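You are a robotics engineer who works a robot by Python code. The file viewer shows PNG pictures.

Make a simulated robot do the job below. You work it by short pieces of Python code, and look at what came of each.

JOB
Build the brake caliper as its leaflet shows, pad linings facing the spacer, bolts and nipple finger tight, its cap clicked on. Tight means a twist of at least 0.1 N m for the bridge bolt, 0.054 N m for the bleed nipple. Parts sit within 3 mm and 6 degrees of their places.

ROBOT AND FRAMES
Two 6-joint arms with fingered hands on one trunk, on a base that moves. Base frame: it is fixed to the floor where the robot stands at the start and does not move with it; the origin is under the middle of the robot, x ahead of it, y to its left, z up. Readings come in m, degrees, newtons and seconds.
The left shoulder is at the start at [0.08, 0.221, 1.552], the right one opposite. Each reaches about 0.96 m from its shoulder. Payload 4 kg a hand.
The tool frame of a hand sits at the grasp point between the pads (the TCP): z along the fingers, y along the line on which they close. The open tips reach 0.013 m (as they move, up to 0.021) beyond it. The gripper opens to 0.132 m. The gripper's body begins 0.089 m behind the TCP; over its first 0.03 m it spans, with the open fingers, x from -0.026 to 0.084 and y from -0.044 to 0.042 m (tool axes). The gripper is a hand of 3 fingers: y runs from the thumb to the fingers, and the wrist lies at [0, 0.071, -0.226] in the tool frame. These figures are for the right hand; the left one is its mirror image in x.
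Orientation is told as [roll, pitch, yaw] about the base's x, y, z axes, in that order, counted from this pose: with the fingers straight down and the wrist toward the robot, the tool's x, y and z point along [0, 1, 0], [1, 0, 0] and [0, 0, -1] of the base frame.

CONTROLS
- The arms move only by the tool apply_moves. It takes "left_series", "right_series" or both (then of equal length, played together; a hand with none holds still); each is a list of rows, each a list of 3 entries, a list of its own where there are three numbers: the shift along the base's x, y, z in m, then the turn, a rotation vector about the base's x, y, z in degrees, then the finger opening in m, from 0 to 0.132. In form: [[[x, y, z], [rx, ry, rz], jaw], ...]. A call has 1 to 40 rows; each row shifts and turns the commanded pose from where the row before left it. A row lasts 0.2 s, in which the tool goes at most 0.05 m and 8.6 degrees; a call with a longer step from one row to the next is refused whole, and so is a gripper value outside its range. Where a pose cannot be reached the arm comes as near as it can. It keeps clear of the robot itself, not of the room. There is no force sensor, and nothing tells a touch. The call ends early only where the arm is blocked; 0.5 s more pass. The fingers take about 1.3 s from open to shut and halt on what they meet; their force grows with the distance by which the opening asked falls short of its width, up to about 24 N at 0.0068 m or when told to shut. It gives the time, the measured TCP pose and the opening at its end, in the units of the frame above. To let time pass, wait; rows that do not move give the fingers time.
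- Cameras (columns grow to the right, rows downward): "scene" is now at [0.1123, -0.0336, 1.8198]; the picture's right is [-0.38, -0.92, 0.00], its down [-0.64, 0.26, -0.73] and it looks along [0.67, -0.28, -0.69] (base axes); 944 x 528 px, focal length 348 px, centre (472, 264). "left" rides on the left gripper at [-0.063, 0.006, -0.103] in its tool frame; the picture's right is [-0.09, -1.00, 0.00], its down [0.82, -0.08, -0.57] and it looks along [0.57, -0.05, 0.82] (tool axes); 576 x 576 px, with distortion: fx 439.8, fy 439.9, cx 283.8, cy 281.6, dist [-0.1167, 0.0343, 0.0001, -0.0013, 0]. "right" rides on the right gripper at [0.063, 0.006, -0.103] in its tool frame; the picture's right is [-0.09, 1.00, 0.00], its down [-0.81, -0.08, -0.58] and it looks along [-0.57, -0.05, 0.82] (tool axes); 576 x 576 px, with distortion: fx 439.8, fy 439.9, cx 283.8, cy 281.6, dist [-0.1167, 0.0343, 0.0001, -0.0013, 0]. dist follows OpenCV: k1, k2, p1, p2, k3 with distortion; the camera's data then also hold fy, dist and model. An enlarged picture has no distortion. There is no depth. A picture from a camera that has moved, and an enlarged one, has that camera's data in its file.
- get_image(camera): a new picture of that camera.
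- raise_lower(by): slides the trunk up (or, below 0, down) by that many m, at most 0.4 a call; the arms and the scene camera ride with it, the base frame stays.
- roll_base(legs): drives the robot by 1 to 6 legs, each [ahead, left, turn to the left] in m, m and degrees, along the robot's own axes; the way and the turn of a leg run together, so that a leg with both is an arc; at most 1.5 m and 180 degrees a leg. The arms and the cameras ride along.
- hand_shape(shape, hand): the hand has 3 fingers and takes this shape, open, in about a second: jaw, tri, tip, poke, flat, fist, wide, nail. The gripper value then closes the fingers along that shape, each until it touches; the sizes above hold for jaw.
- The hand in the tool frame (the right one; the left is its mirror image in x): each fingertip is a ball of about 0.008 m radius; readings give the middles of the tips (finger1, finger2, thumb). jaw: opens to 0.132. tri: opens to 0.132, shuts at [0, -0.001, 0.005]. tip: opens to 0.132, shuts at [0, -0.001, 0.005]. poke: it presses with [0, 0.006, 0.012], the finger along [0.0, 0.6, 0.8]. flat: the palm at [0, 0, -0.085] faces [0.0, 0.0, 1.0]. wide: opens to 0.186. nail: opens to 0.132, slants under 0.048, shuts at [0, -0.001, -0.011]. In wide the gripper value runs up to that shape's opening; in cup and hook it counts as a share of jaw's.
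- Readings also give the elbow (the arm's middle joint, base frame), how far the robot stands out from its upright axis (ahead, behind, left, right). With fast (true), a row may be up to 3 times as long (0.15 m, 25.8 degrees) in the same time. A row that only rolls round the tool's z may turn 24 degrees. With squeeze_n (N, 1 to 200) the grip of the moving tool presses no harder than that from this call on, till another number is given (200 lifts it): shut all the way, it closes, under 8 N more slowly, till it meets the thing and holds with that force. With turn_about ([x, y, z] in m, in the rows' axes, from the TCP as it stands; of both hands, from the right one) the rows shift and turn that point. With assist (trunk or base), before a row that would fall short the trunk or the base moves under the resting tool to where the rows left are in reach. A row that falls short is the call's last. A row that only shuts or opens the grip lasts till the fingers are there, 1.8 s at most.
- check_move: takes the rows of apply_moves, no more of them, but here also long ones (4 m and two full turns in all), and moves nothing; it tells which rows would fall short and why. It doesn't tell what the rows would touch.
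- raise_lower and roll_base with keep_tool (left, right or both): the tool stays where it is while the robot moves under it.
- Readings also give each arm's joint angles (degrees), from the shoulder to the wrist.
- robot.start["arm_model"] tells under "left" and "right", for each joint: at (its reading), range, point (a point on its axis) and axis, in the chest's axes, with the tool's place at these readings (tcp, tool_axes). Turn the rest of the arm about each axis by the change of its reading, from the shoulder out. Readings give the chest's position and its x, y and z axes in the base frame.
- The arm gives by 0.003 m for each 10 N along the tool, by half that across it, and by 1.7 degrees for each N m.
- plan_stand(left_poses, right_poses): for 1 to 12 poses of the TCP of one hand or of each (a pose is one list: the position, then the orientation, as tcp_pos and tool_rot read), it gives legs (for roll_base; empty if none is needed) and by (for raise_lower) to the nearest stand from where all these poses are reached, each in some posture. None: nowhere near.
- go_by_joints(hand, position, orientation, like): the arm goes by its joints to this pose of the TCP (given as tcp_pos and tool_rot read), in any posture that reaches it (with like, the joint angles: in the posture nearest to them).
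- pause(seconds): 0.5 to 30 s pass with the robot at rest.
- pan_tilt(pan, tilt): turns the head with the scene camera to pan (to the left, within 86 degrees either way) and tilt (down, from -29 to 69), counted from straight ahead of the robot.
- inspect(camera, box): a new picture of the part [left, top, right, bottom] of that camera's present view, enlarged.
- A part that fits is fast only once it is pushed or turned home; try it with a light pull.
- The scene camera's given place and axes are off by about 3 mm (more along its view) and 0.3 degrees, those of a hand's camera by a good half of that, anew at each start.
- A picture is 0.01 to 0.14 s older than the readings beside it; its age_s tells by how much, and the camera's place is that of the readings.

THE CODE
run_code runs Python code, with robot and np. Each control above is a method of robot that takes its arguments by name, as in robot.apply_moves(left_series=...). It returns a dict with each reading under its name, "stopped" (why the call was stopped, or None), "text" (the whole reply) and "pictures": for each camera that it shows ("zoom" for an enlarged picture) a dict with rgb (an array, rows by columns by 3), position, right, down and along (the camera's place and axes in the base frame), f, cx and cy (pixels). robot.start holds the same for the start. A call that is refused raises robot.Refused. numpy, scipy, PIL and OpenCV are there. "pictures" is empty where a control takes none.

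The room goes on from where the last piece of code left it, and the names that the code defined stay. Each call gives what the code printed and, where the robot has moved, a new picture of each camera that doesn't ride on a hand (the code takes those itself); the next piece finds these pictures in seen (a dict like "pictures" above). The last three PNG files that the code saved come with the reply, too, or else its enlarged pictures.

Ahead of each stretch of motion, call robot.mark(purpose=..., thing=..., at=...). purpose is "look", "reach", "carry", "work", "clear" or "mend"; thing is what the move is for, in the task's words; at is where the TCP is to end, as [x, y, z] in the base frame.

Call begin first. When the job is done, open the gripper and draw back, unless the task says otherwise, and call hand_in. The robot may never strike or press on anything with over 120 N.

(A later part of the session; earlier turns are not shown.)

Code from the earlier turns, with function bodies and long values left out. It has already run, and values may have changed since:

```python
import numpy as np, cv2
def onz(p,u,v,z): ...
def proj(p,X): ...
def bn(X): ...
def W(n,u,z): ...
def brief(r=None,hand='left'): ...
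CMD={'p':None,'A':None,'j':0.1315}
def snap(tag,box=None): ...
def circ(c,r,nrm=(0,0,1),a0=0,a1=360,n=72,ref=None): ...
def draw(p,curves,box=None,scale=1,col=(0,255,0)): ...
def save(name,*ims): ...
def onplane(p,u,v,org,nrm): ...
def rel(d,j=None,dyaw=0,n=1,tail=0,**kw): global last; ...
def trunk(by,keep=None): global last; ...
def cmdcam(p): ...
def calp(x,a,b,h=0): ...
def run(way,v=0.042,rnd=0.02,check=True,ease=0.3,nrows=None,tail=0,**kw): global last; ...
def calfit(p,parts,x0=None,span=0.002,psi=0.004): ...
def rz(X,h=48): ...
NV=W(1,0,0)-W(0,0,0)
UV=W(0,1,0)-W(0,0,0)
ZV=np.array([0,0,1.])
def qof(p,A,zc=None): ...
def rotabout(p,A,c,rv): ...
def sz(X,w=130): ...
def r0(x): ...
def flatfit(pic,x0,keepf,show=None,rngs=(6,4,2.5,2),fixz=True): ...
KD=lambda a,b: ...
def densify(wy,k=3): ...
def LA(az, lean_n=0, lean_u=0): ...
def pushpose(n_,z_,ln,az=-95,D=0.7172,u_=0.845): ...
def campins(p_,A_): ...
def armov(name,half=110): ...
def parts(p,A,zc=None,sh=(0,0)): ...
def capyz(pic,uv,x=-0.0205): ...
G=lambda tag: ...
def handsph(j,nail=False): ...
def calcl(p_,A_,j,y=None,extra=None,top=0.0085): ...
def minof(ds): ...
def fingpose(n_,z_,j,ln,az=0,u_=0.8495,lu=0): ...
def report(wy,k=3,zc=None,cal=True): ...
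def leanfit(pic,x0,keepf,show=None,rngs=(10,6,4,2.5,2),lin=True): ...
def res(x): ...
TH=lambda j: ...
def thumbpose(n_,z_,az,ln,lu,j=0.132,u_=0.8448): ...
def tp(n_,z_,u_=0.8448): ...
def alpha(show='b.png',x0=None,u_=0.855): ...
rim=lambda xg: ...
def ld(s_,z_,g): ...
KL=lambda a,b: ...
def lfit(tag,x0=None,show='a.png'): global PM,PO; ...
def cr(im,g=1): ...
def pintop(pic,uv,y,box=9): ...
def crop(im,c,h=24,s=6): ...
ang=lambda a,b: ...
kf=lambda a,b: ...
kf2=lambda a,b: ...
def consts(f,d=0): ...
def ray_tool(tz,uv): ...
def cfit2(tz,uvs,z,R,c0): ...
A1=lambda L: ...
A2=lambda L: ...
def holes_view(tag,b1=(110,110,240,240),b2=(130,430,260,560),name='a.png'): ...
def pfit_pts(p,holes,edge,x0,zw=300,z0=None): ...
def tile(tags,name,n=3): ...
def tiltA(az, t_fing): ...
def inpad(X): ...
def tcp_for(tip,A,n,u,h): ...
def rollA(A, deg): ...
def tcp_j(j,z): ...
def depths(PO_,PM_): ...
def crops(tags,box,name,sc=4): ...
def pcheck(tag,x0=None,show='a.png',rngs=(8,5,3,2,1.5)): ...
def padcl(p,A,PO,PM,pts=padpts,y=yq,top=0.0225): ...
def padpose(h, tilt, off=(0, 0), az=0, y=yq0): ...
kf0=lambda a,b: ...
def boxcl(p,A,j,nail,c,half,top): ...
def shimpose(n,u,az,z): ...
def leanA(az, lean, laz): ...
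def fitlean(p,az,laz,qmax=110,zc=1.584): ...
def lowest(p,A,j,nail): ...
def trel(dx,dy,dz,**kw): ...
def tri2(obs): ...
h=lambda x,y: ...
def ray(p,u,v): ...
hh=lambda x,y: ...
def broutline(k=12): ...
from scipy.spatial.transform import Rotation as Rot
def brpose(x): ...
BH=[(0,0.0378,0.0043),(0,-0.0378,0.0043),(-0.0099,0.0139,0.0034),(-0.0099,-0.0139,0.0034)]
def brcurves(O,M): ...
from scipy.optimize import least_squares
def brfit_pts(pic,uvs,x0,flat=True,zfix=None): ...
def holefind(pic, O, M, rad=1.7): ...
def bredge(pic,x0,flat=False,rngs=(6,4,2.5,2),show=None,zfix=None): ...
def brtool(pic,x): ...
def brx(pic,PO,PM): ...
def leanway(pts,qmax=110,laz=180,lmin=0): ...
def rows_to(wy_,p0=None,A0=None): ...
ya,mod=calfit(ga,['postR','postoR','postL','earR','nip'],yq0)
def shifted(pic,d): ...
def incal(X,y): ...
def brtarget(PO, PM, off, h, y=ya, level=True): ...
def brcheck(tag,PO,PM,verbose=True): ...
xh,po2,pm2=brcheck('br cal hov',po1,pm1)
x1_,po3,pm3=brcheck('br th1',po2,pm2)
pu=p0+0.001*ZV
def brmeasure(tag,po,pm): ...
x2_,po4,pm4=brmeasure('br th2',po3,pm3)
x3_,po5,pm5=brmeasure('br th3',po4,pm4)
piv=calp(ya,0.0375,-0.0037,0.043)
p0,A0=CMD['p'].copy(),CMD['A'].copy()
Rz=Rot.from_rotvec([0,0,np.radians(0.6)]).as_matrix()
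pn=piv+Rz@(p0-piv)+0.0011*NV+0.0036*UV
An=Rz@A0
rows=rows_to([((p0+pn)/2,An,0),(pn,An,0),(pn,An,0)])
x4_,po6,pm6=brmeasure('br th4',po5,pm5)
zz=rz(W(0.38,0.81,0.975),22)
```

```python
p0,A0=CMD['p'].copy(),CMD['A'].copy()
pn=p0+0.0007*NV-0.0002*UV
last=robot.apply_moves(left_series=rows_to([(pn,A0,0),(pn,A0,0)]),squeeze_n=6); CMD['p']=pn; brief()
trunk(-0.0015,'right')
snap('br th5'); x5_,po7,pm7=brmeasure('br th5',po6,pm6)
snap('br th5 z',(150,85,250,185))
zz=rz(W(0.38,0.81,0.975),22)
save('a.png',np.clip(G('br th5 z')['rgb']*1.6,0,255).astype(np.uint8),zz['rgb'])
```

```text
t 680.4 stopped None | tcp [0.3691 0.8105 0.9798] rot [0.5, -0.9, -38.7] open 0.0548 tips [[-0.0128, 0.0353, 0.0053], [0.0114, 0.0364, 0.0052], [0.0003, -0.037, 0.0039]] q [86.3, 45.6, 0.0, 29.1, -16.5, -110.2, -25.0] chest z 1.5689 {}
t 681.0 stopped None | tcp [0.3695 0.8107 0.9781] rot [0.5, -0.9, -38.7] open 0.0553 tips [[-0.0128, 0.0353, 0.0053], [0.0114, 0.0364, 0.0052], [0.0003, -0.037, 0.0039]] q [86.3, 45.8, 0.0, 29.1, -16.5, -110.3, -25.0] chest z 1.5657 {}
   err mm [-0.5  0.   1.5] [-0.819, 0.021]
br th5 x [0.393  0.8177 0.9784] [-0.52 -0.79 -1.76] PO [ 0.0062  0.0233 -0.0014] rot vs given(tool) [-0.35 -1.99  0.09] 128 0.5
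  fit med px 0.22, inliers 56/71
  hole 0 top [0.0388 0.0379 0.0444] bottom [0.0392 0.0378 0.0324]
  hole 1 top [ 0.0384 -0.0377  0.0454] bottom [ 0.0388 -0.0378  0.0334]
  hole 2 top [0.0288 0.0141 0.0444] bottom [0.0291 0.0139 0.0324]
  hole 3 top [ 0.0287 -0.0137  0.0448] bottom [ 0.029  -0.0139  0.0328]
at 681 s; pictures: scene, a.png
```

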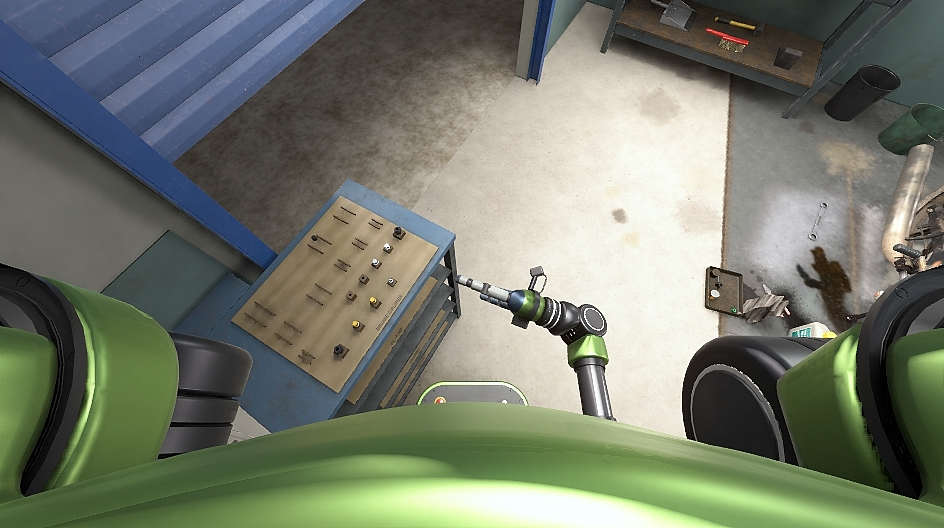

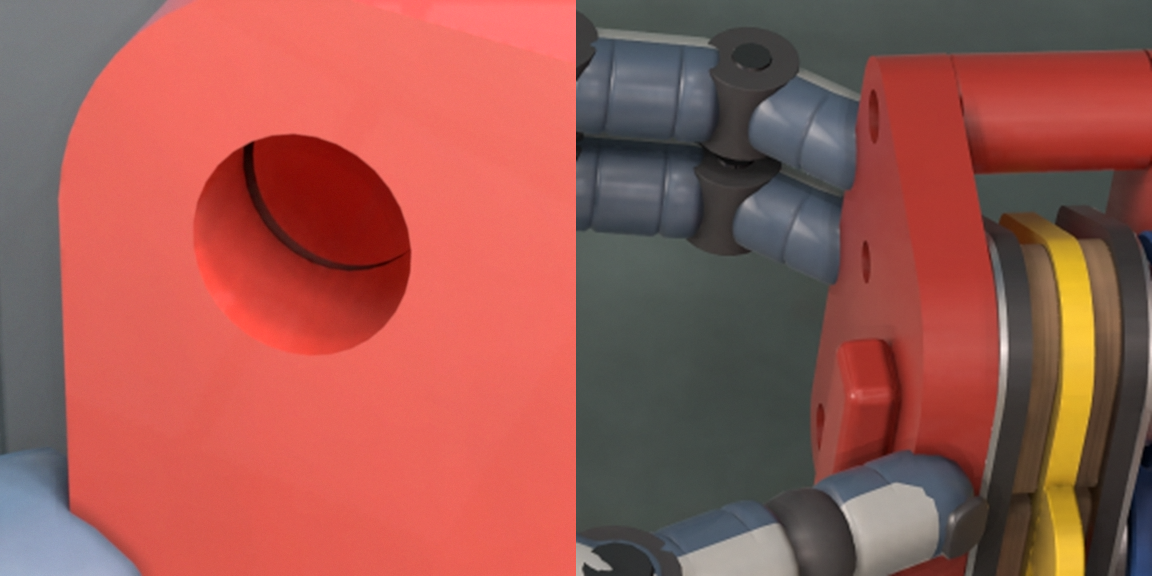

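```python
robot.mark(purpose='clear',thing='bridge',at=[float(v) for v in CMD['p']+0.022*ZV])
rows=[[[0,0,0],[0,0,0],j] for j in (0.059,0.063,0.067,0.072,0.078)]
last=robot.apply_moves(left_series=rows,squeeze_n=3); CMD['j']=0.078; brief()
snap('br rel'); x6_,po8,pm8=brmeasure('br rel',po7,pm7)
snap('br rel z',(150,85,250,185))
zz=rz(W(0.38,0.81,0.975),22)
save('a.png',np.clip(G('br rel z')['rgb']*1.6,0,255).astype(np.uint8),zz['rgb']); save('b.png',G('br rel')['rgb'])
```

```text
t 683.2 stopped None | tcp [0.3703 0.811  0.9763] rot [0.5, -0.9, -38.7] open 0.0767 tips [[-0.0121, 0.0472, 0.0054], [0.0119, 0.0467, 0.0052], [-0.0005, -0.0476, 0.0042]] q [86.3, 45.7, 0.0, 28.9, -16.5, -110.1, -25.0] chest z 1.5657 {}
br rel x [0.3937 0.8177 0.9796] [-0.47 -0.63 -2.  ] PO [ 0.0062  0.024  -0.0025] rot vs given(tool) [-0.24  0.15 -0.05] 127 0.52
  fit med px 0.01, inliers 56/71
  hole 0 top [0.0391 0.0376 0.0457] bottom [0.0395 0.0375 0.0337]
  hole 1 top [ 0.0388 -0.038   0.0465] bottom [ 0.0392 -0.0381  0.0345]
  hole 2 top [0.0291 0.0138 0.0456] bottom [0.0295 0.0136 0.0336]
  hole 3 top [ 0.029  -0.014   0.0459] bottom [ 0.0294 -0.0141  0.0339]
at 683 s; pictures: scene, a.png, b.png
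```

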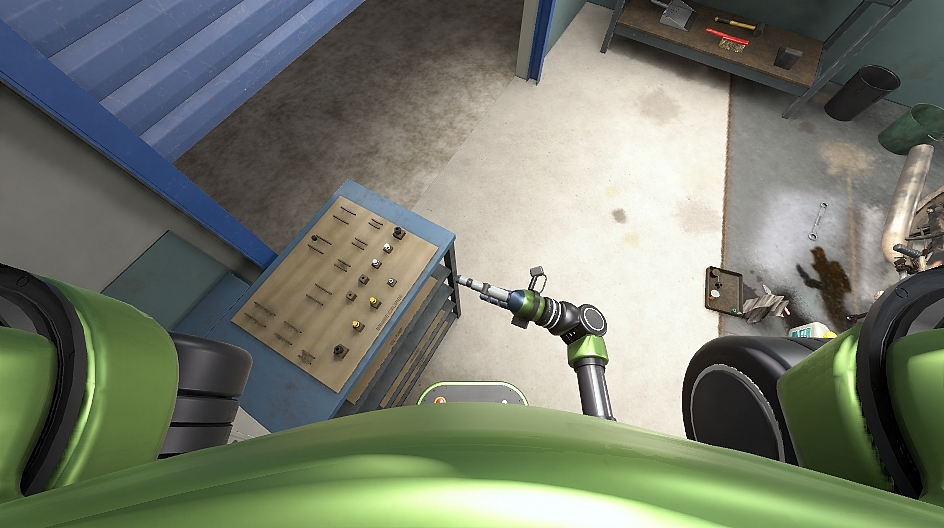

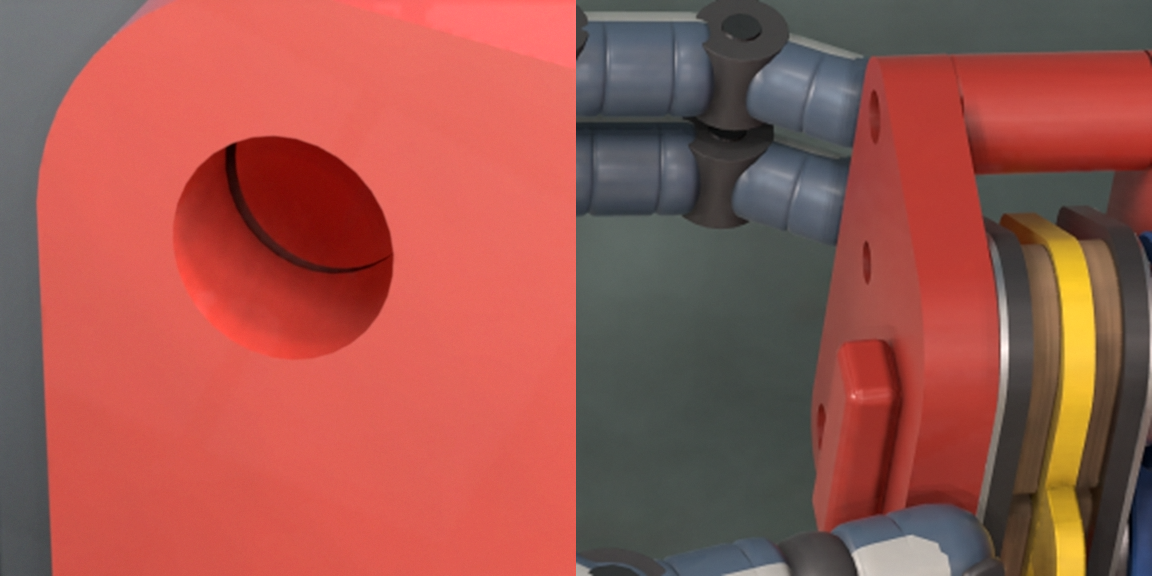

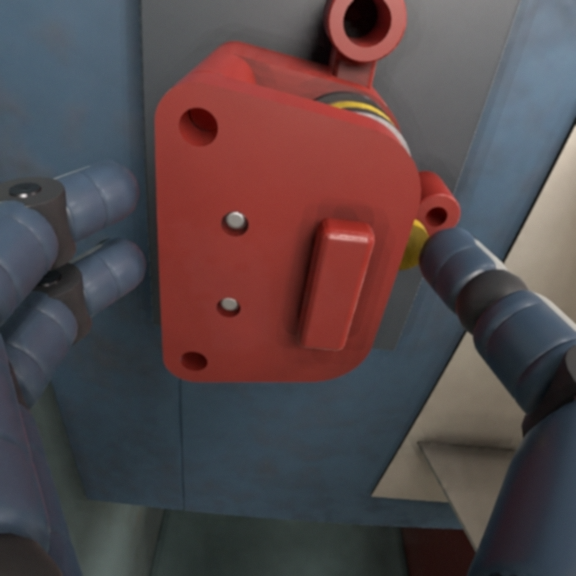

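```python
ims=[]
for X in [W(0.139,0.21,0.915),W(0.1394,0.1495,0.915),W(0.066,0.2305,0.912)]:
    ims.append(rz(X,28))
save('a.png',*[i['rgb'] for i in ims])
zb1=ims[0]; zb2=ims[1]; zn=ims[2]
ims2=[rz(X,34) for X in [W(0.0702,0.305,0.92),W(0.0714,0.453,0.915),W(0.14,0.09,0.915)]]
save('b.png',*[i['rgb'] for i in ims2])
zs1=sz(W(0.125,0.19,0.915),45); save('c.png',zs1['rgb'])
print(bn(zb1['position']),zb1['f'])
```

```text
[-0.269   0.1245  1.1427] 4101.8
at 683 s; pictures: a.png, b.png, c.png
```

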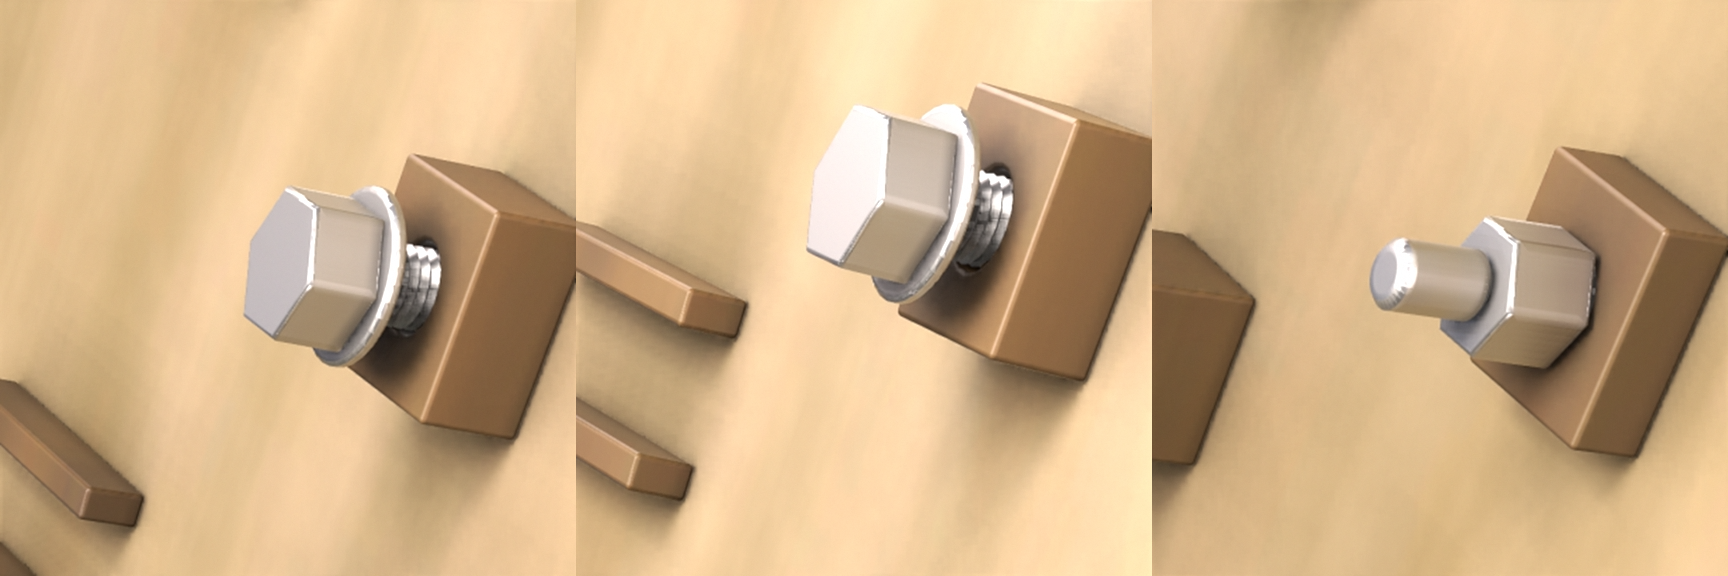

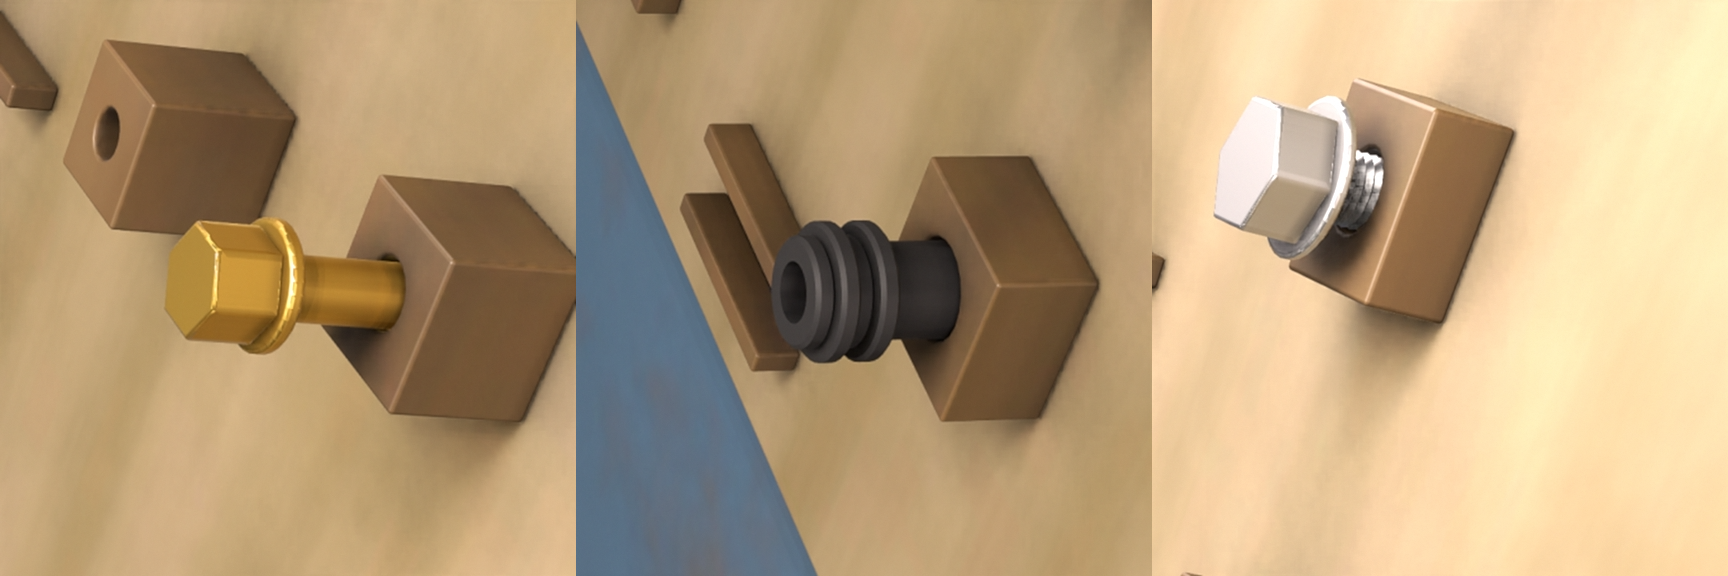

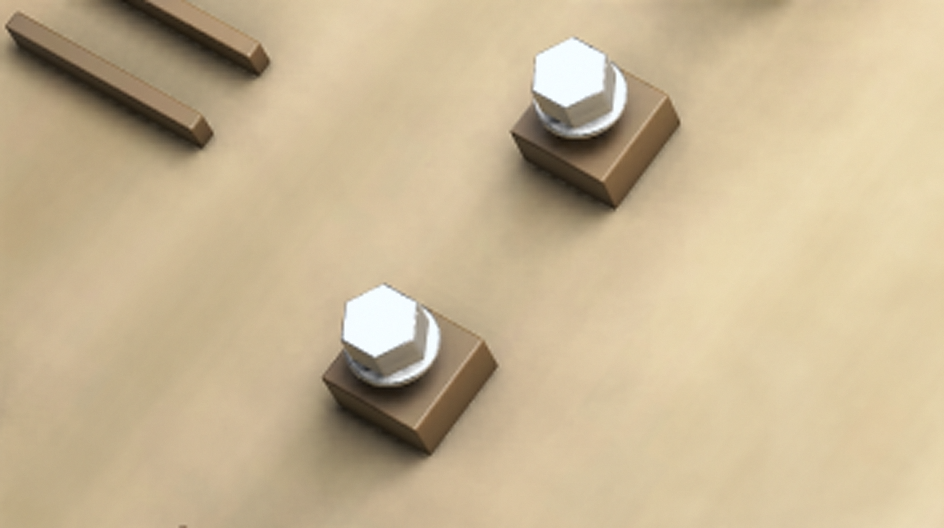

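```python
zb1['tag']='';
# bolt 1 (u 0.21): top corners in side zoom and scene zoom
side=[(289,187),(318,207),(311,290),(276,340),(245,315),(251,240)]
sce=[(384,283),(416,302),(415,340),(378,361),(343,341),(346,303)]
cS=np.mean(side,0); cC=np.mean(sce,0)
X,e=tri2([(zb1,*cS),(zs1,*cC)]); print('top',bn(X),e)
zt_=X[2]
for pic,P in ((zb1,side),(zs1,sce)):
    c=onz(pic,*np.mean(P,0),zt_); v=[bn(onz(pic,*q,zt_))-bn(c) for q in P]
    print([ (round(float(np.hypot(a[0],a[1])),4),round(float(np.degrees(np.arctan2(a[1],a[0])))) ) for a in v])
def height_at(pic,Xtop,uv):
    s=least_squares(lambda t:proj(pic,Xtop-t[0]*ZV)-np.array(uv),[0.005],x_scale=0.001); return round(float(s.x[0]),4),np.round(s.fun,1)
Xc=onz(zb1,311,290,zt_); print('hex height',height_at(zb1,Xc,(376,298)))
Xc=onz(zb1,276,340,zt_); print('hex height',height_at(zb1,Xc,(338,349)))
c=onz(zb1,*cS,zt_)
cur=[circ(c-0.008*ZV,0.0092),circ(c-0.0093*ZV,0.0092),circ(c-0.0165*ZV,0.004),circ(c-0.0165*ZV,0.0047)]
Xb=onz(zb1,513,437,0.8904); print('block bottom corner',bn(Xb),height_at(zb1,Xb,(423,423)))
im=draw(zb1,cur,box=(200,130,576,460),scale=3); save('a.png',im)
```

```text
top [0.1345 0.207  0.9187] [np.float64(0.0008888854707494942), np.float64(0.0008888854707493759)]
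[(0.0072, -60), (0.0072, -119), (0.0075, 177), (0.0074, 122), (0.0073, 58), (0.0077, 0)]
[(0.0075, -59), (0.0069, -117), (0.0073, -179), (0.0075, 123), (0.0071, 61), (0.0074, 1)]
hex height (0.0075, array([-0.8,  4.1]))
hex height (0.0073, array([-0.4,  2.3]))
block bottom corner [0.1276 0.2169 0.8904] (-0.0109, array([ 0.4, -2. ]))
at 683 s; pictures: a.png
```

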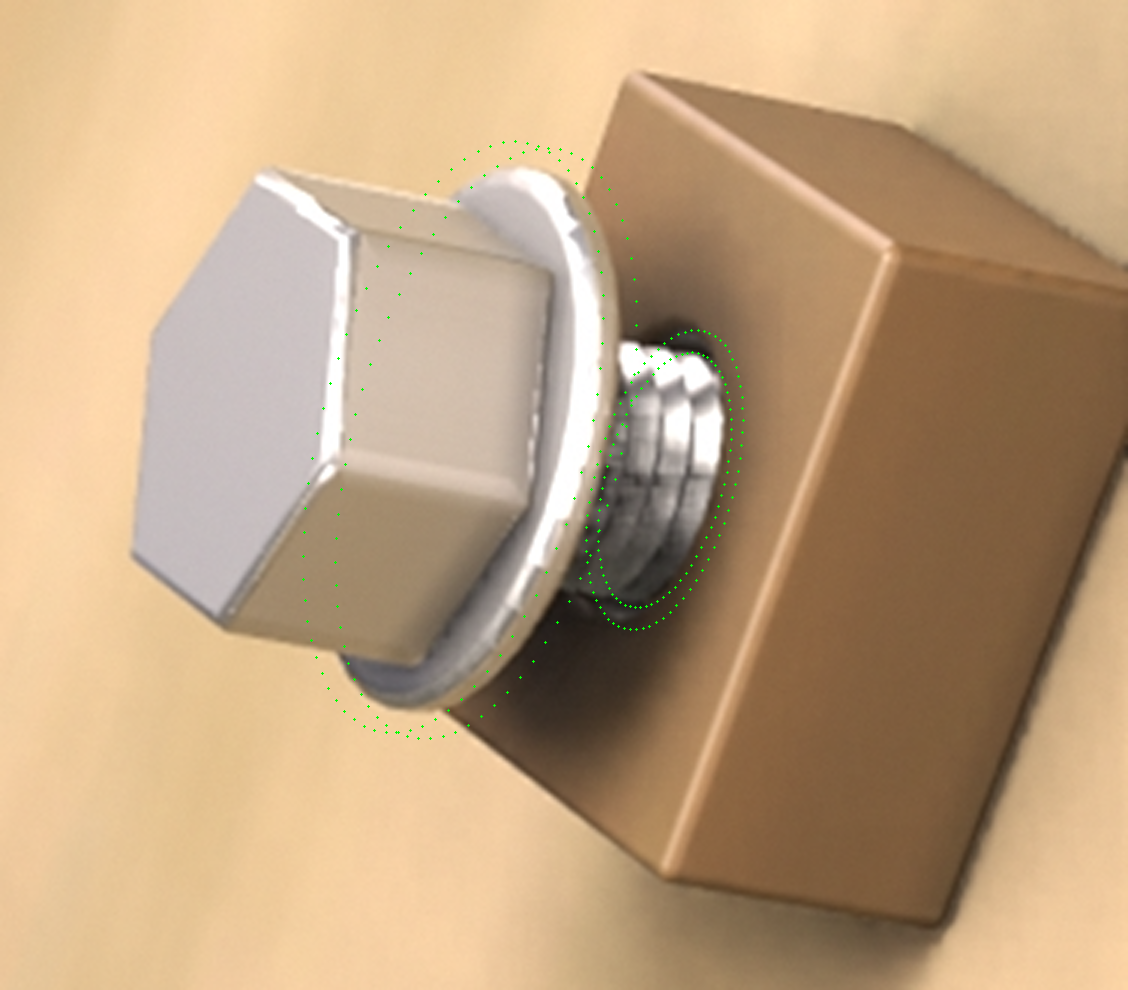

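```python
def wristof(p,A): return bn(p+A@np.array([0,0.071,-0.226]))
def window(X,z,zc,azs,j=0.02,yoff=0.003):
    for az in azs:
        A=LA(az); p=W(X[0],X[1],z)-A@np.array([0,yoff,0]); q=qof(p,A,zc); pr=parts(p,A,zc)
        if q is None: print('  az',az,'out of reach'); continue
        cl=calcl(p,A,j)
        print('  az %d q6 %.0f q7 %.0f q4 %.0f D %.3f fore %.3f wr %.3f hand %.3f wristn %.3f wall %.3f board %.3f'%(az,q[5],q[6],q[3],pr['D'],pr['fore'],pr['wr'],pr['hand'],wristof(p,A)[0],cl['wall'],cl['board']))
for b in (-0.0378,0.0378):
    X=bn(calp(ya,0.0388,b,0.045)); print('bolt',X)
    window(X,0.992,1.584,[50,60,75,90,120,150,165,180,195,210])
```

```text
bolt [0.3932 0.7803 0.9785]
  az 50 out of reach
  az 60 q6 -105 q7 31 q4 22 D 0.718 fore 0.111 wr 0.185 hand 0.155 wristn 0.427 wall 0.029 board 0.140
  az 75 q6 -105 q7 46 q4 33 D 0.709 fore 0.086 wr 0.169 hand 0.156 wristn 0.411 wall 0.023 board 0.140
  az 90 q6 -101 q7 60 q4 42 D 0.697 fore 0.068 wr 0.153 hand 0.155 wristn 0.393 wall 0.022 board 0.126
  az 120 q6 -88 q7 86 q4 56 D 0.669 fore 0.043 wr 0.122 hand 0.134 wristn 0.359 wall 0.032 board 0.097
  az 150 q6 -72 q7 113 q4 67 D 0.641 fore 0.030 wr 0.101 hand 0.113 wristn 0.334 wall 0.051 board 0.076
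  az 165 q6 -64 q7 128 q4 71 D 0.629 fore 0.026 wr 0.096 hand 0.108 wristn 0.328 wall 0.045 board 0.071
  az 180 q6 -57 q7 146 q4 73 D 0.621 fore 0.024 wr 0.094 hand 0.106 wristn 0.325 wall 0.043 board 0.070
  az 195 q6 -53 q7 166 q4 75 D 0.616 fore 0.023 wr 0.097 hand 0.109 wristn 0.328 wall 0.045 board 0.072
  az 210 q6 -53 q7 -173 q4 75 D 0.615 fore 0.022 wr 0.104 hand 0.116 wristn 0.334 wall 0.051 board 0.079
bolt [0.3936 0.8559 0.9785]
  az 50 out of reach
  az 60 out of reach
  az 75 out of reach
  az 90 out of reach
  az 120 q6 -85 q7 76 q4 36 D 0.706 fore 0.071 wr 0.119 hand 0.131 wristn 0.360 wall 0.032 board 0.094
  az 150 q6 -71 q7 104 q4 53 D 0.676 fore 0.045 wr 0.098 hand 0.110 wristn 0.335 wall 0.051 board 0.073
  az 165 q6 -64 q7 119 q4 58 D 0.664 fore 0.038 wr 0.093 hand 0.105 wristn 0.328 wall 0.045 board 0.068
  az 180 q6 -57 q7 136 q4 62 D 0.654 fore 0.034 wr 0.091 hand 0.103 wristn 0.326 wall 0.043 board 0.067
  az 195 q6 -51 q7 156 q4 64 D 0.647 fore 0.032 wr 0.094 hand 0.106 wristn 0.328 wall 0.045 board 0.069
  az 210 q6 -49 q7 178 q4 65 D 0.645 fore 0.031 wr 0.101 hand 0.113 wristn 0.335 wall 0.051 board 0.076
at 683 s; pictures: none, as the robot has not moved
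```

```python
def GA(az,t=2.0): return tiltA(az,t)
print(GA(90).T@(-ZV))
YO=0.0031  # bolt axis in tool y when chucked
def gp(n,u,zball,az,yo=YO,xo=0.0,t=2.0):
    # TCP such that the chuck centre (tool (xo,yo,0.0045)) is at (n,u,zball)
    A=GA(az,t); return W(n,u,zball)-A@np.array([xo,yo,0.0045]),A
pst=CMD['p']+0.0185*ZV
pb1,Ab1=gp(0.139,0.21,0.940,90)
wy=[(pst,CMD['A'],0.078),(W(0.3665,0.809,0.999),LA(25),0.075),(W(0.366,0.803,1.004),LA(62),0.07),(W(0.365,0.77,1.008),LA(88),0.06),(W(0.36,0.68,1.006),LA(95),0.05),(W(0.325,0.56,0.995),LA(98),0.04),(W(0.24,0.39,0.98),LA(97),0.03),(W(0.165,0.255,0.962),LA(92),0.026),(pb1,Ab1,0.026)]
report(wy,k=3,zc=1.5843)
print([np.round(wristof(p,A),3) for p,A,_ in wy[:4]], qof(pb1,Ab1,1.584), qof(pb1-0.024*ZV,Ab1,1.584))
```

```text
[-0.     -0.0349  0.9994]
q6 [104, 108, 110, 111, 111, 112, 113, 114, 113, 113, 111, 109, 108, 106, 104, 102, 100, 96, 92, 87, 81, 76, 72, 67, 66, 64, 63]
D [719, 716, 713, 715, 717, 717, 715, 710, 703, 692, 679, 666, 651, 636, 622, 602, 585, 570, 547, 530, 520, 519, 523, 531, 539, 548, 557]
fore [112, 105, 101, 107, 112, 113, 106, 95, 83, 71, 61, 52, 44, 37, 32, 29, 36, 53, 85, 124, 168, 201, 230, 251, 256, 261, 265]
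{'house': 0.0393, 'stack': 0.0329, 'pins': 0.0168, 'posts': 0.019, 'boss': 0.0457, 'ears': 0.0613, 'base': 0.0686, 'rib': 0.0984, 'board': -0.0716, 'wall': 0.0274}
[array([0.438, 0.81 , 1.222]), array([0.431, 0.839, 1.225]), array([0.399, 0.866, 1.23 ]), array([0.367, 0.841, 1.234])] [ 13.0896  -0.7988   0.      91.0136  28.0898 -63.2509 130.2546] [ 13.0956  -0.2755   0.      86.3982  29.1592 -59.6611 128.0172]
at 683 s; pictures: none, as the robot has not moved
```

```python
wy=[(W(0.3665,0.809,0.996),LA(22),0.078),(W(0.365,0.806,0.997),LA(55),0.078),(W(0.364,0.803,1.002),LA(78),0.076),(W(0.364,0.775,1.009),LA(90),0.068),(W(0.358,0.68,1.008),LA(96),0.055),(W(0.325,0.56,0.997),LA(98),0.04),(W(0.24,0.39,0.98),LA(97),0.03),(W(0.165,0.255,0.962),LA(92),0.026),(pb1,Ab1,0.026)]
report([(pst,CMD['A'],0.078)]+wy,k=3,zc=1.5843)
# clearance of the balls over the bridge and its rib
def brcl(p,A,j):
    out=1
    for t in ([0.012,j/2+0.008,0.005],[-0.012,j/2+0.008,0.005],[0,-j/2-0.009,0.004]):
        c=incal(p+A@np.array(t),ya)
        for lo,hi in (([-0.017,-0.0475,0.033],[0.0483,0.0475,0.045]),([-0.0045,-0.02,0.045],[0.0085,0.02,0.0535])):
            out=min(out,np.linalg.norm(np.maximum(np.maximum(np.array(lo)-c,c-np.array(hi)),0))-0.0085)
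    return out
print(np.round([brcl(*w) for w in densify([(pst,CMD['A'],0.078)]+wy[:5],3)],4))
```

```text
q6 [104, 108, 110, 110, 110, 110, 111, 112, 112, 112, 111, 110, 110, 109, 108, 107, 106, 104, 102, 100, 97, 93, 87, 81, 76, 72, 67, 66, 64, 63]
D [719, 716, 713, 715, 717, 718, 718, 715, 710, 705, 699, 692, 683, 675, 666, 649, 633, 619, 600, 583, 569, 546, 530, 520, 519, 523, 531, 539, 548, 557]
fore [112, 105, 101, 107, 112, 116, 111, 102, 91, 82, 75, 68, 62, 57, 52, 44, 37, 32, 30, 37, 53, 85, 125, 168, 201, 230, 251, 256, 261, 265]
{'house': 0.0393, 'stack': 0.0329, 'pins': 0.0145, 'posts': 0.019, 'boss': 0.0457, 'ears': 0.0583, 'base': 0.0686, 'rib': 0.0977, 'board': -0.0716, 'wall': 0.0274}
[0.0051 0.0065 0.0099 0.0078 0.0057 0.0043 0.0043 0.0047 0.005  0.0067 0.0082 0.0073 0.0039 0.0062 0.0085 0.0144 0.0238 0.051 ]
at 683 s; pictures: none, as the robot has not moved
```

```python
trunk(0.0185,'right')
snap('br after')
robot.mark(purpose='reach',thing='bridge bolt',at=[float(v) for v in gp(0.139,0.21,0.9165,90)[0]])
run(wy,v=0.042,tail=1,squeeze_n=12)
snap('b1 hov')
save('a.png',G('br after')['rgb'],G('b1 hov')['rgb'])
```

```text
t 684.4 stopped None | tcp [0.3701 0.8108 0.9966] rot [0.5, -1.0, -38.7] open 0.0766 tips [[-0.0121, 0.0472, 0.0054], [0.0119, 0.0467, 0.0052], [-0.0005, -0.0476, 0.0042]] q [86.3, 45.4, 0.0, 30.0, -16.6, -110.8, -25.2] chest z 1.5835 {}
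   err mm [0.2 0.2 1.5] [-0.837, 0.003]
t 692.7 stopped None | tcp [0.1378 0.2064 0.9453] rot [-0.2, -2.1, 49.2] open 0.025 tips [[-0.0122, 0.0213, 0.0056], [0.0123, 0.021, 0.0045], [-0.0007, -0.0215, 0.0043]] q [13.6, -1.6, 0.0, 92.3, 28.1, -64.2, 129.7] chest z 1.583 {}
   err mm (n,u,z) [-1.2 -0.4  0.9] rows 37
at 693 s; pictures: scene, a.png
```

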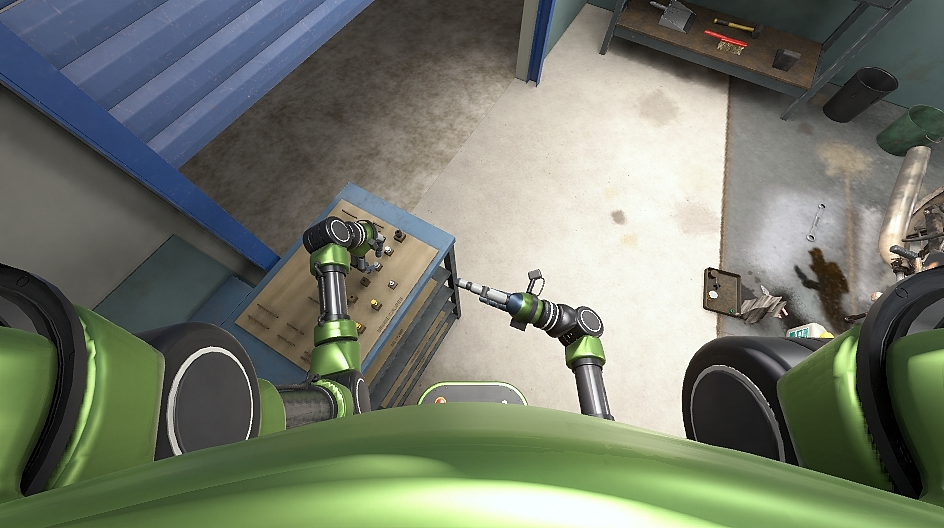

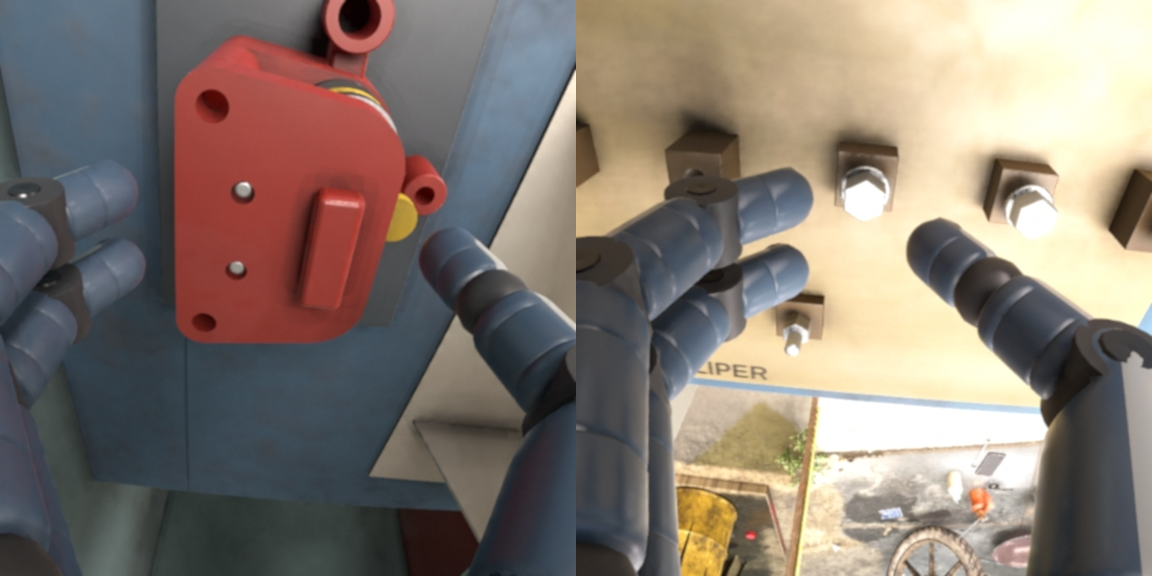

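```python
snap('b1 hz',(238,140,338,240))
snap('b2 hz',(400,145,500,245))
zz=rz(W(0.139,0.21,0.928),45)
save('a.png',G('b1 hz')['rgb'],G('b2 hz')['rgb'],zz['rgb'])
```

```text
at 693 s; pictures: a.png
```

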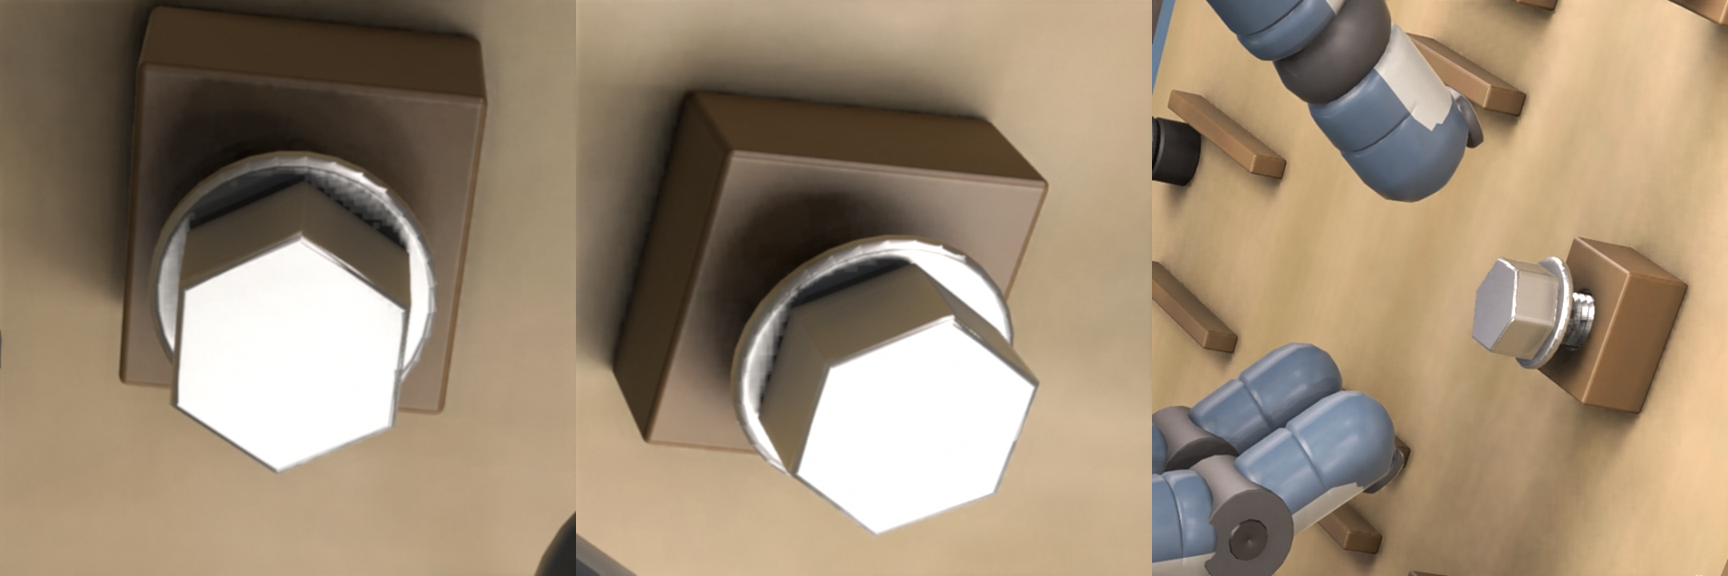

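```python
def hexpose(pic,P,z):
    v=np.array([bn(onz(pic,*q,z)) for q in P]); c=v.mean(0); d=v-c
    ang=np.degrees(np.angle(np.mean(np.exp(6j*np.arctan2(d[:,1],d[:,0])))))/6
    return c,float(np.mean(np.hypot(d[:,0],d[:,1]))),ang
q1=cmdcam(G('b1 hz')); q2=cmdcam(G('b2 hz'))
H1=[(300,233),(407,309),(394,428),(278,472),(172,404),(184,288)]
H2=[(375,317),(462,384),(420,492),(301,535),(219,475),(253,366)]
for z in [0.917,0.9187,0.92]:
    print(z,hexpose(q1,H1,z),hexpose(q2,H2,z))
print('block bottom',[bn(onz(q1,*q,0.8904)) for q in [(152,6),(478,38)]])
for z in [0.900,0.9013,0.903]:
    v=np.array([bn(onz(q1,*q,z)) for q in [(141,62),(486,98),(443,413),(121,382)]]); print(z,v.mean(0),v[0],v[1])
tipsW=[CMD['p']+CMD['A']@np.array(t) for t in ([-0.012,0.021,0.005],[0.012,0.021,0.005],[0,-0.0215,0.004])]
obs=[(148,386),(194,440),(255,149)]
s=least_squares(lambda d:np.r_[np.concatenate([proj(shifted(zz,d),X)-np.array(k) for k,X in zip(obs,tipsW)]),d*100],np.zeros(3),x_scale=0.001); print(s.x,np.round(s.fun,1))
zs=shifted(zz,s.x)
cs=np.mean([(350,257),(369,270),(364,321),(340,353),(321,337),(324,290)],0)
X,e=tri2([(q1,*np.mean(H1,0)),(zs,*cs)]); print('top',bn(X),e)
```

```text
0.917 (array([0.1401, 0.2067, 0.917 ]), 0.00729937544410971, np.float64(-0.11153533365866576)) (array([0.1399, 0.1496, 0.917 ]), 0.00726666538785864, np.float64(0.6331112873143921))
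0.9187 (array([0.1409, 0.2068, 0.9187]), 0.007204009015091281, np.float64(-0.1115353336586632)) (array([0.1407, 0.1504, 0.9187]), 0.007171726316123243, np.float64(0.6331112873143175))
0.92 (array([0.1415, 0.2068, 0.92  ]), 0.007131081745841854, np.float64(-0.11153533365867341)) (array([0.1413, 0.151 , 0.92  ]), 0.0070991258495020785, np.float64(0.6331112873144588))
block bottom [array([0.1509, 0.2171, 0.8904]), array([0.1509, 0.1965, 0.8904])]
0.9 [0.14   0.2067 0.9   ] [0.1505 0.217  0.9   ] [0.1503 0.1963 0.9   ]
0.9013 [0.1405 0.2067 0.9013] [0.1509 0.217  0.9013] [0.1507 0.1964 0.9013]
0.903 [0.1412 0.2067 0.903 ] [0.1514 0.2169 0.903 ] [0.1513 0.1965 0.903 ]
[-0.0188  0.0062  0.0076] [-1.2  4.3  2.3 -3.1 -1.1 -1.  -1.9  0.6  0.8]
top [0.139  0.2063 0.9142] [np.float64(0.00041065505770633874), np.float64(0.0004106550577063474)]
at 693 s; pictures: none, as the robot has not moved
```

```python
pg,Ag=gp(0.1405,0.2067,0.9153,90)
run([(pg+0.012*ZV,Ag,0.022),(pg,Ag,0.021)],nrows=4,tail=1)
snap('b1 low')
zz0=rz(W(0.139,0.21,0.92),36)
rel([0,0,0],j=0.0,n=1,tail=1,squeeze_n=12)
snap('b1 closed'); snap('b1 closed z',(218,170,358,310))
zz=rz(W(0.139,0.21,0.92),36)
save('a.png',G('b1 low')['rgb'],G('b1 closed z')['rgb']); save('b.png',zz0['rgb'],zz['rgb'])
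```

```text
t 693.8 stopped None | tcp [0.1408 0.2041 0.9208] rot [-0.2, -2.1, 49.2] open 0.0218 tips [[-0.0129, 0.0185, 0.0064], [0.0114, 0.0192, 0.0047], [-0.0005, -0.0201, 0.0041]] q [13.4, -0.5, 0.0, 87.0, 29.1, -60.3, 127.6] chest z 1.583 {}
   err mm (n,u,z) [0.3 0.6 1.1] rows 5
t 696.1 stopped None | tcp [0.1408 0.2044 0.9209] rot [-0.2, -2.1, 49.2] open 0.0042 tips [[-0.0117, 0.0077, 0.0052], [0.0125, 0.0097, 0.0052], [-0.0002, -0.0094, 0.0038]] q [13.4, -0.5, 0.0, 87.0, 29.0, -60.4, 127.6] chest z 1.583 {}
   err mm [0.3 1.  1.2]
at 696 s; pictures: scene, a.png, b.png
```

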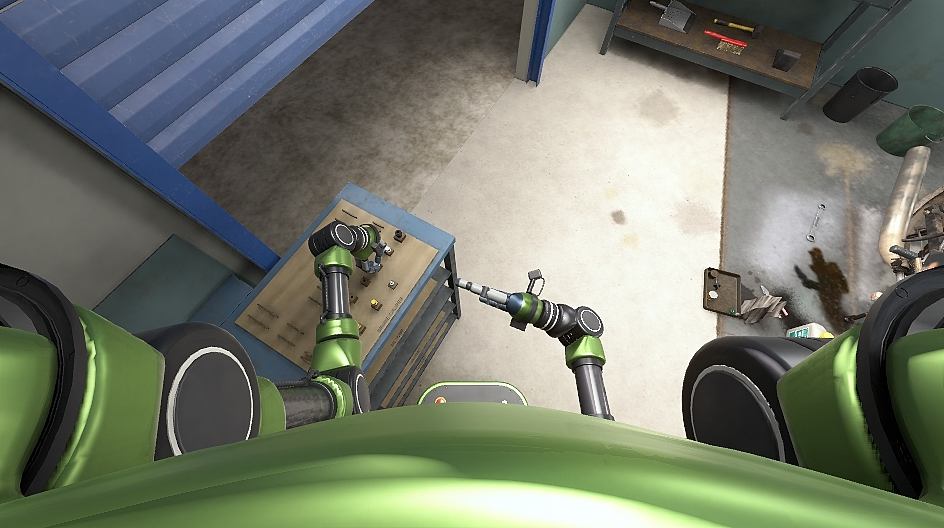

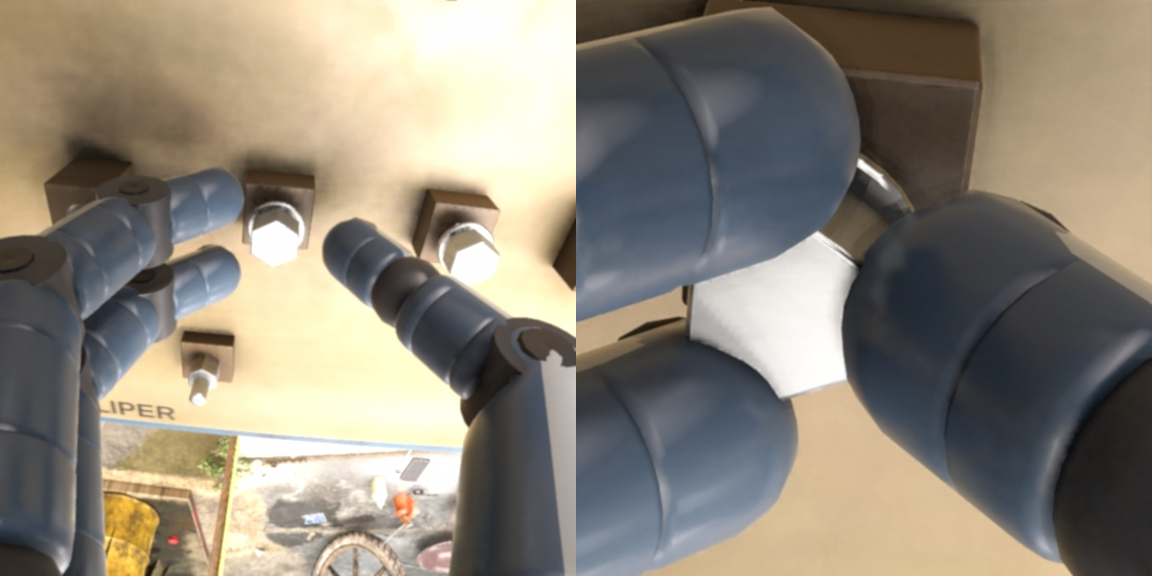

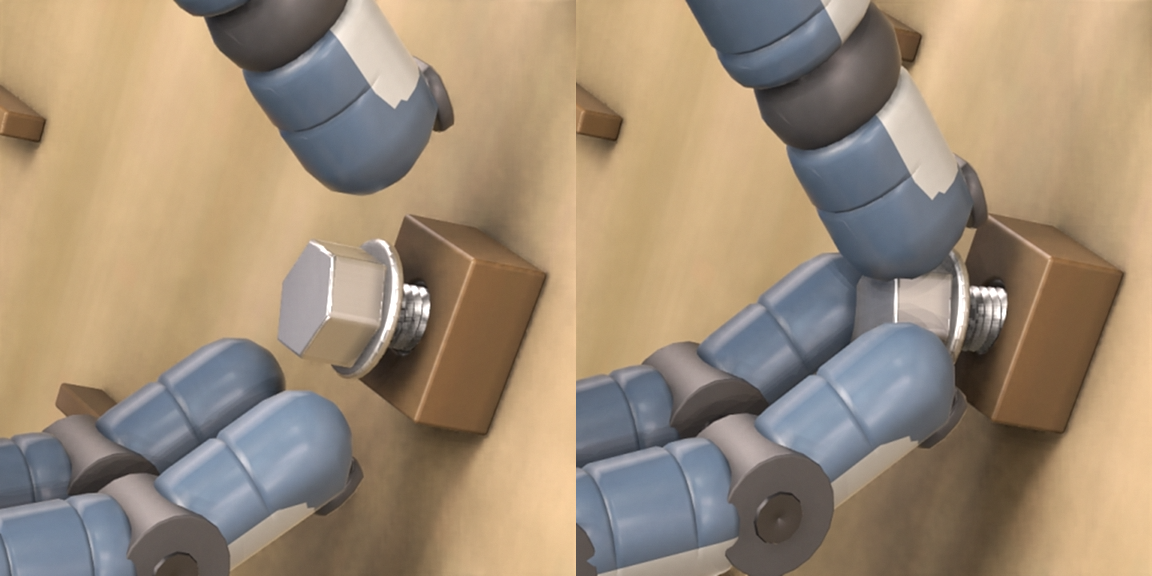

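```python
robot.mark(purpose='carry',thing='bridge bolt',at=[float(v) for v in calp(ya,0.0388,-0.0378,0.065)])
run([(CMD['p']+0.008*ZV,CMD['A'],0),(CMD['p']+0.026*ZV,CMD['A'],0)],nrows=4,tail=1)
snap('b1 lifted'); snap('b1 lifted z',(218,170,358,310))
zz=rz(W(0.139,0.21,0.932),36)
save('a.png',G('b1 lifted z')['rgb'],zz['rgb'])
```

```text
t 697.5 stopped None | tcp [0.1398 0.2027 0.9469] rot [-0.1, -2.2, 49.2] open 0.0042 tips [[-0.0117, 0.0077, 0.0052], [0.0125, 0.0097, 0.0052], [-0.0002, -0.0094, 0.0038]] q [13.3, -1.0, 0.0, 91.8, 27.9, -64.3, 130.1] chest z 1.583 {}
   err mm (n,u,z) [-0.7 -0.8  1.2] rows 5
at 697 s; pictures: scene, a.png
```

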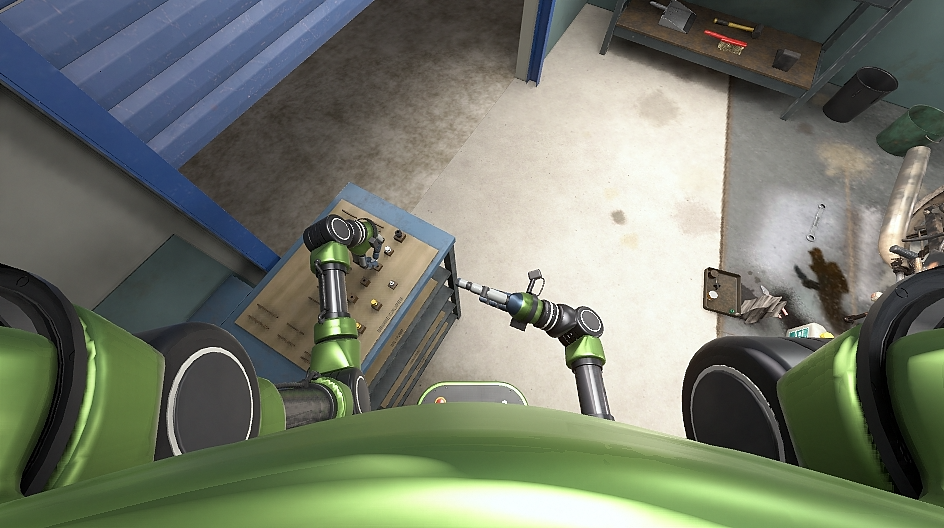

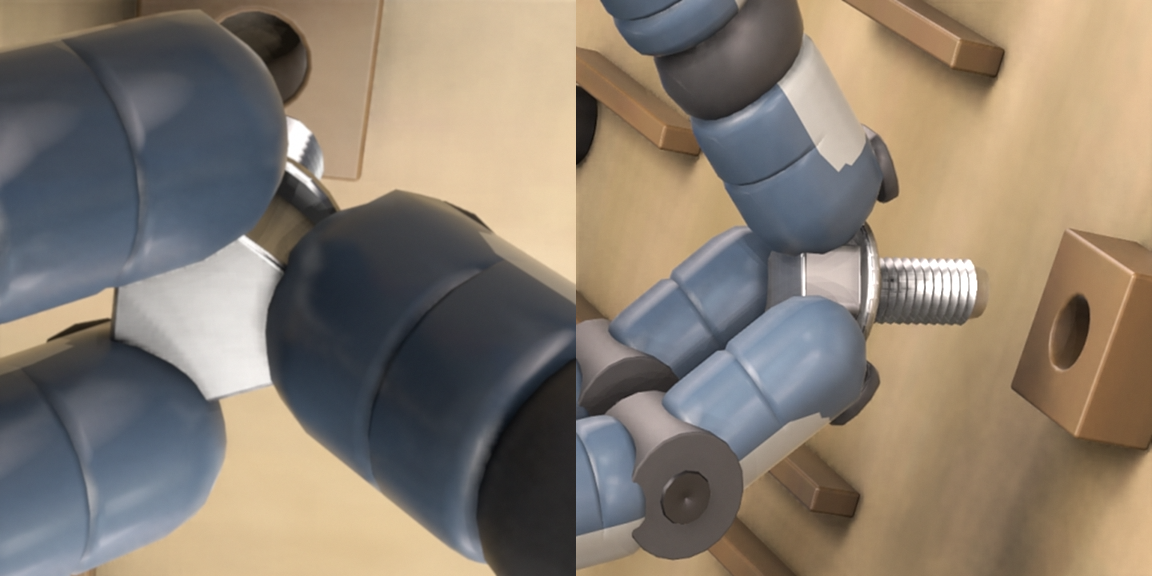

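```python
gl=G('b1 lifted z'); ql=cmdcam(gl)
def boltgeo(T,d,yaw,L=0.0178,head=0.0088,R=0.0073):
    # T top centre, d unit axis (down)
    e1=np.cos(yaw)*NV+np.sin(yaw)*UV; e1=e1-d*(e1@d); e1/=np.linalg.norm(e1); e2=np.cross(-d,e1)
    t=np.radians(np.arange(7)*60); hx=[T+R*(np.cos(a)*e1+np.sin(a)*e2) for a in t]
    hexl=np.vstack([np.linspace(a,b,12) for a,b in zip(hx[:-1],hx[1:])])
    return [hexl,circ(T+d*0.0075,0.0084,nrm=d),circ(T+d*head,0.0084,nrm=d),circ(T+d*(head+L-0.002),0.004,nrm=d),circ(T+d*(head+L),0.003,nrm=d)]
T0=W(0.1405,0.2067,0.918+0.026)
save('a.png',draw(ql,boltgeo(T0,-ZV,0),box=(60,60,420,420),scale=3))
cS=np.array([218,288]); 
Xs=onplane(zz,*cS,T0,NV); dS=T0-Xs; zs=shifted(zz,dS); print(dS)
save('b.png',draw(zs,boltgeo(T0,-ZV,0),box=(160,180,460,400),scale=4))
```

```text
[-0.0026 -0.0031  0.0025]
at 697 s; pictures: a.png, b.png
```

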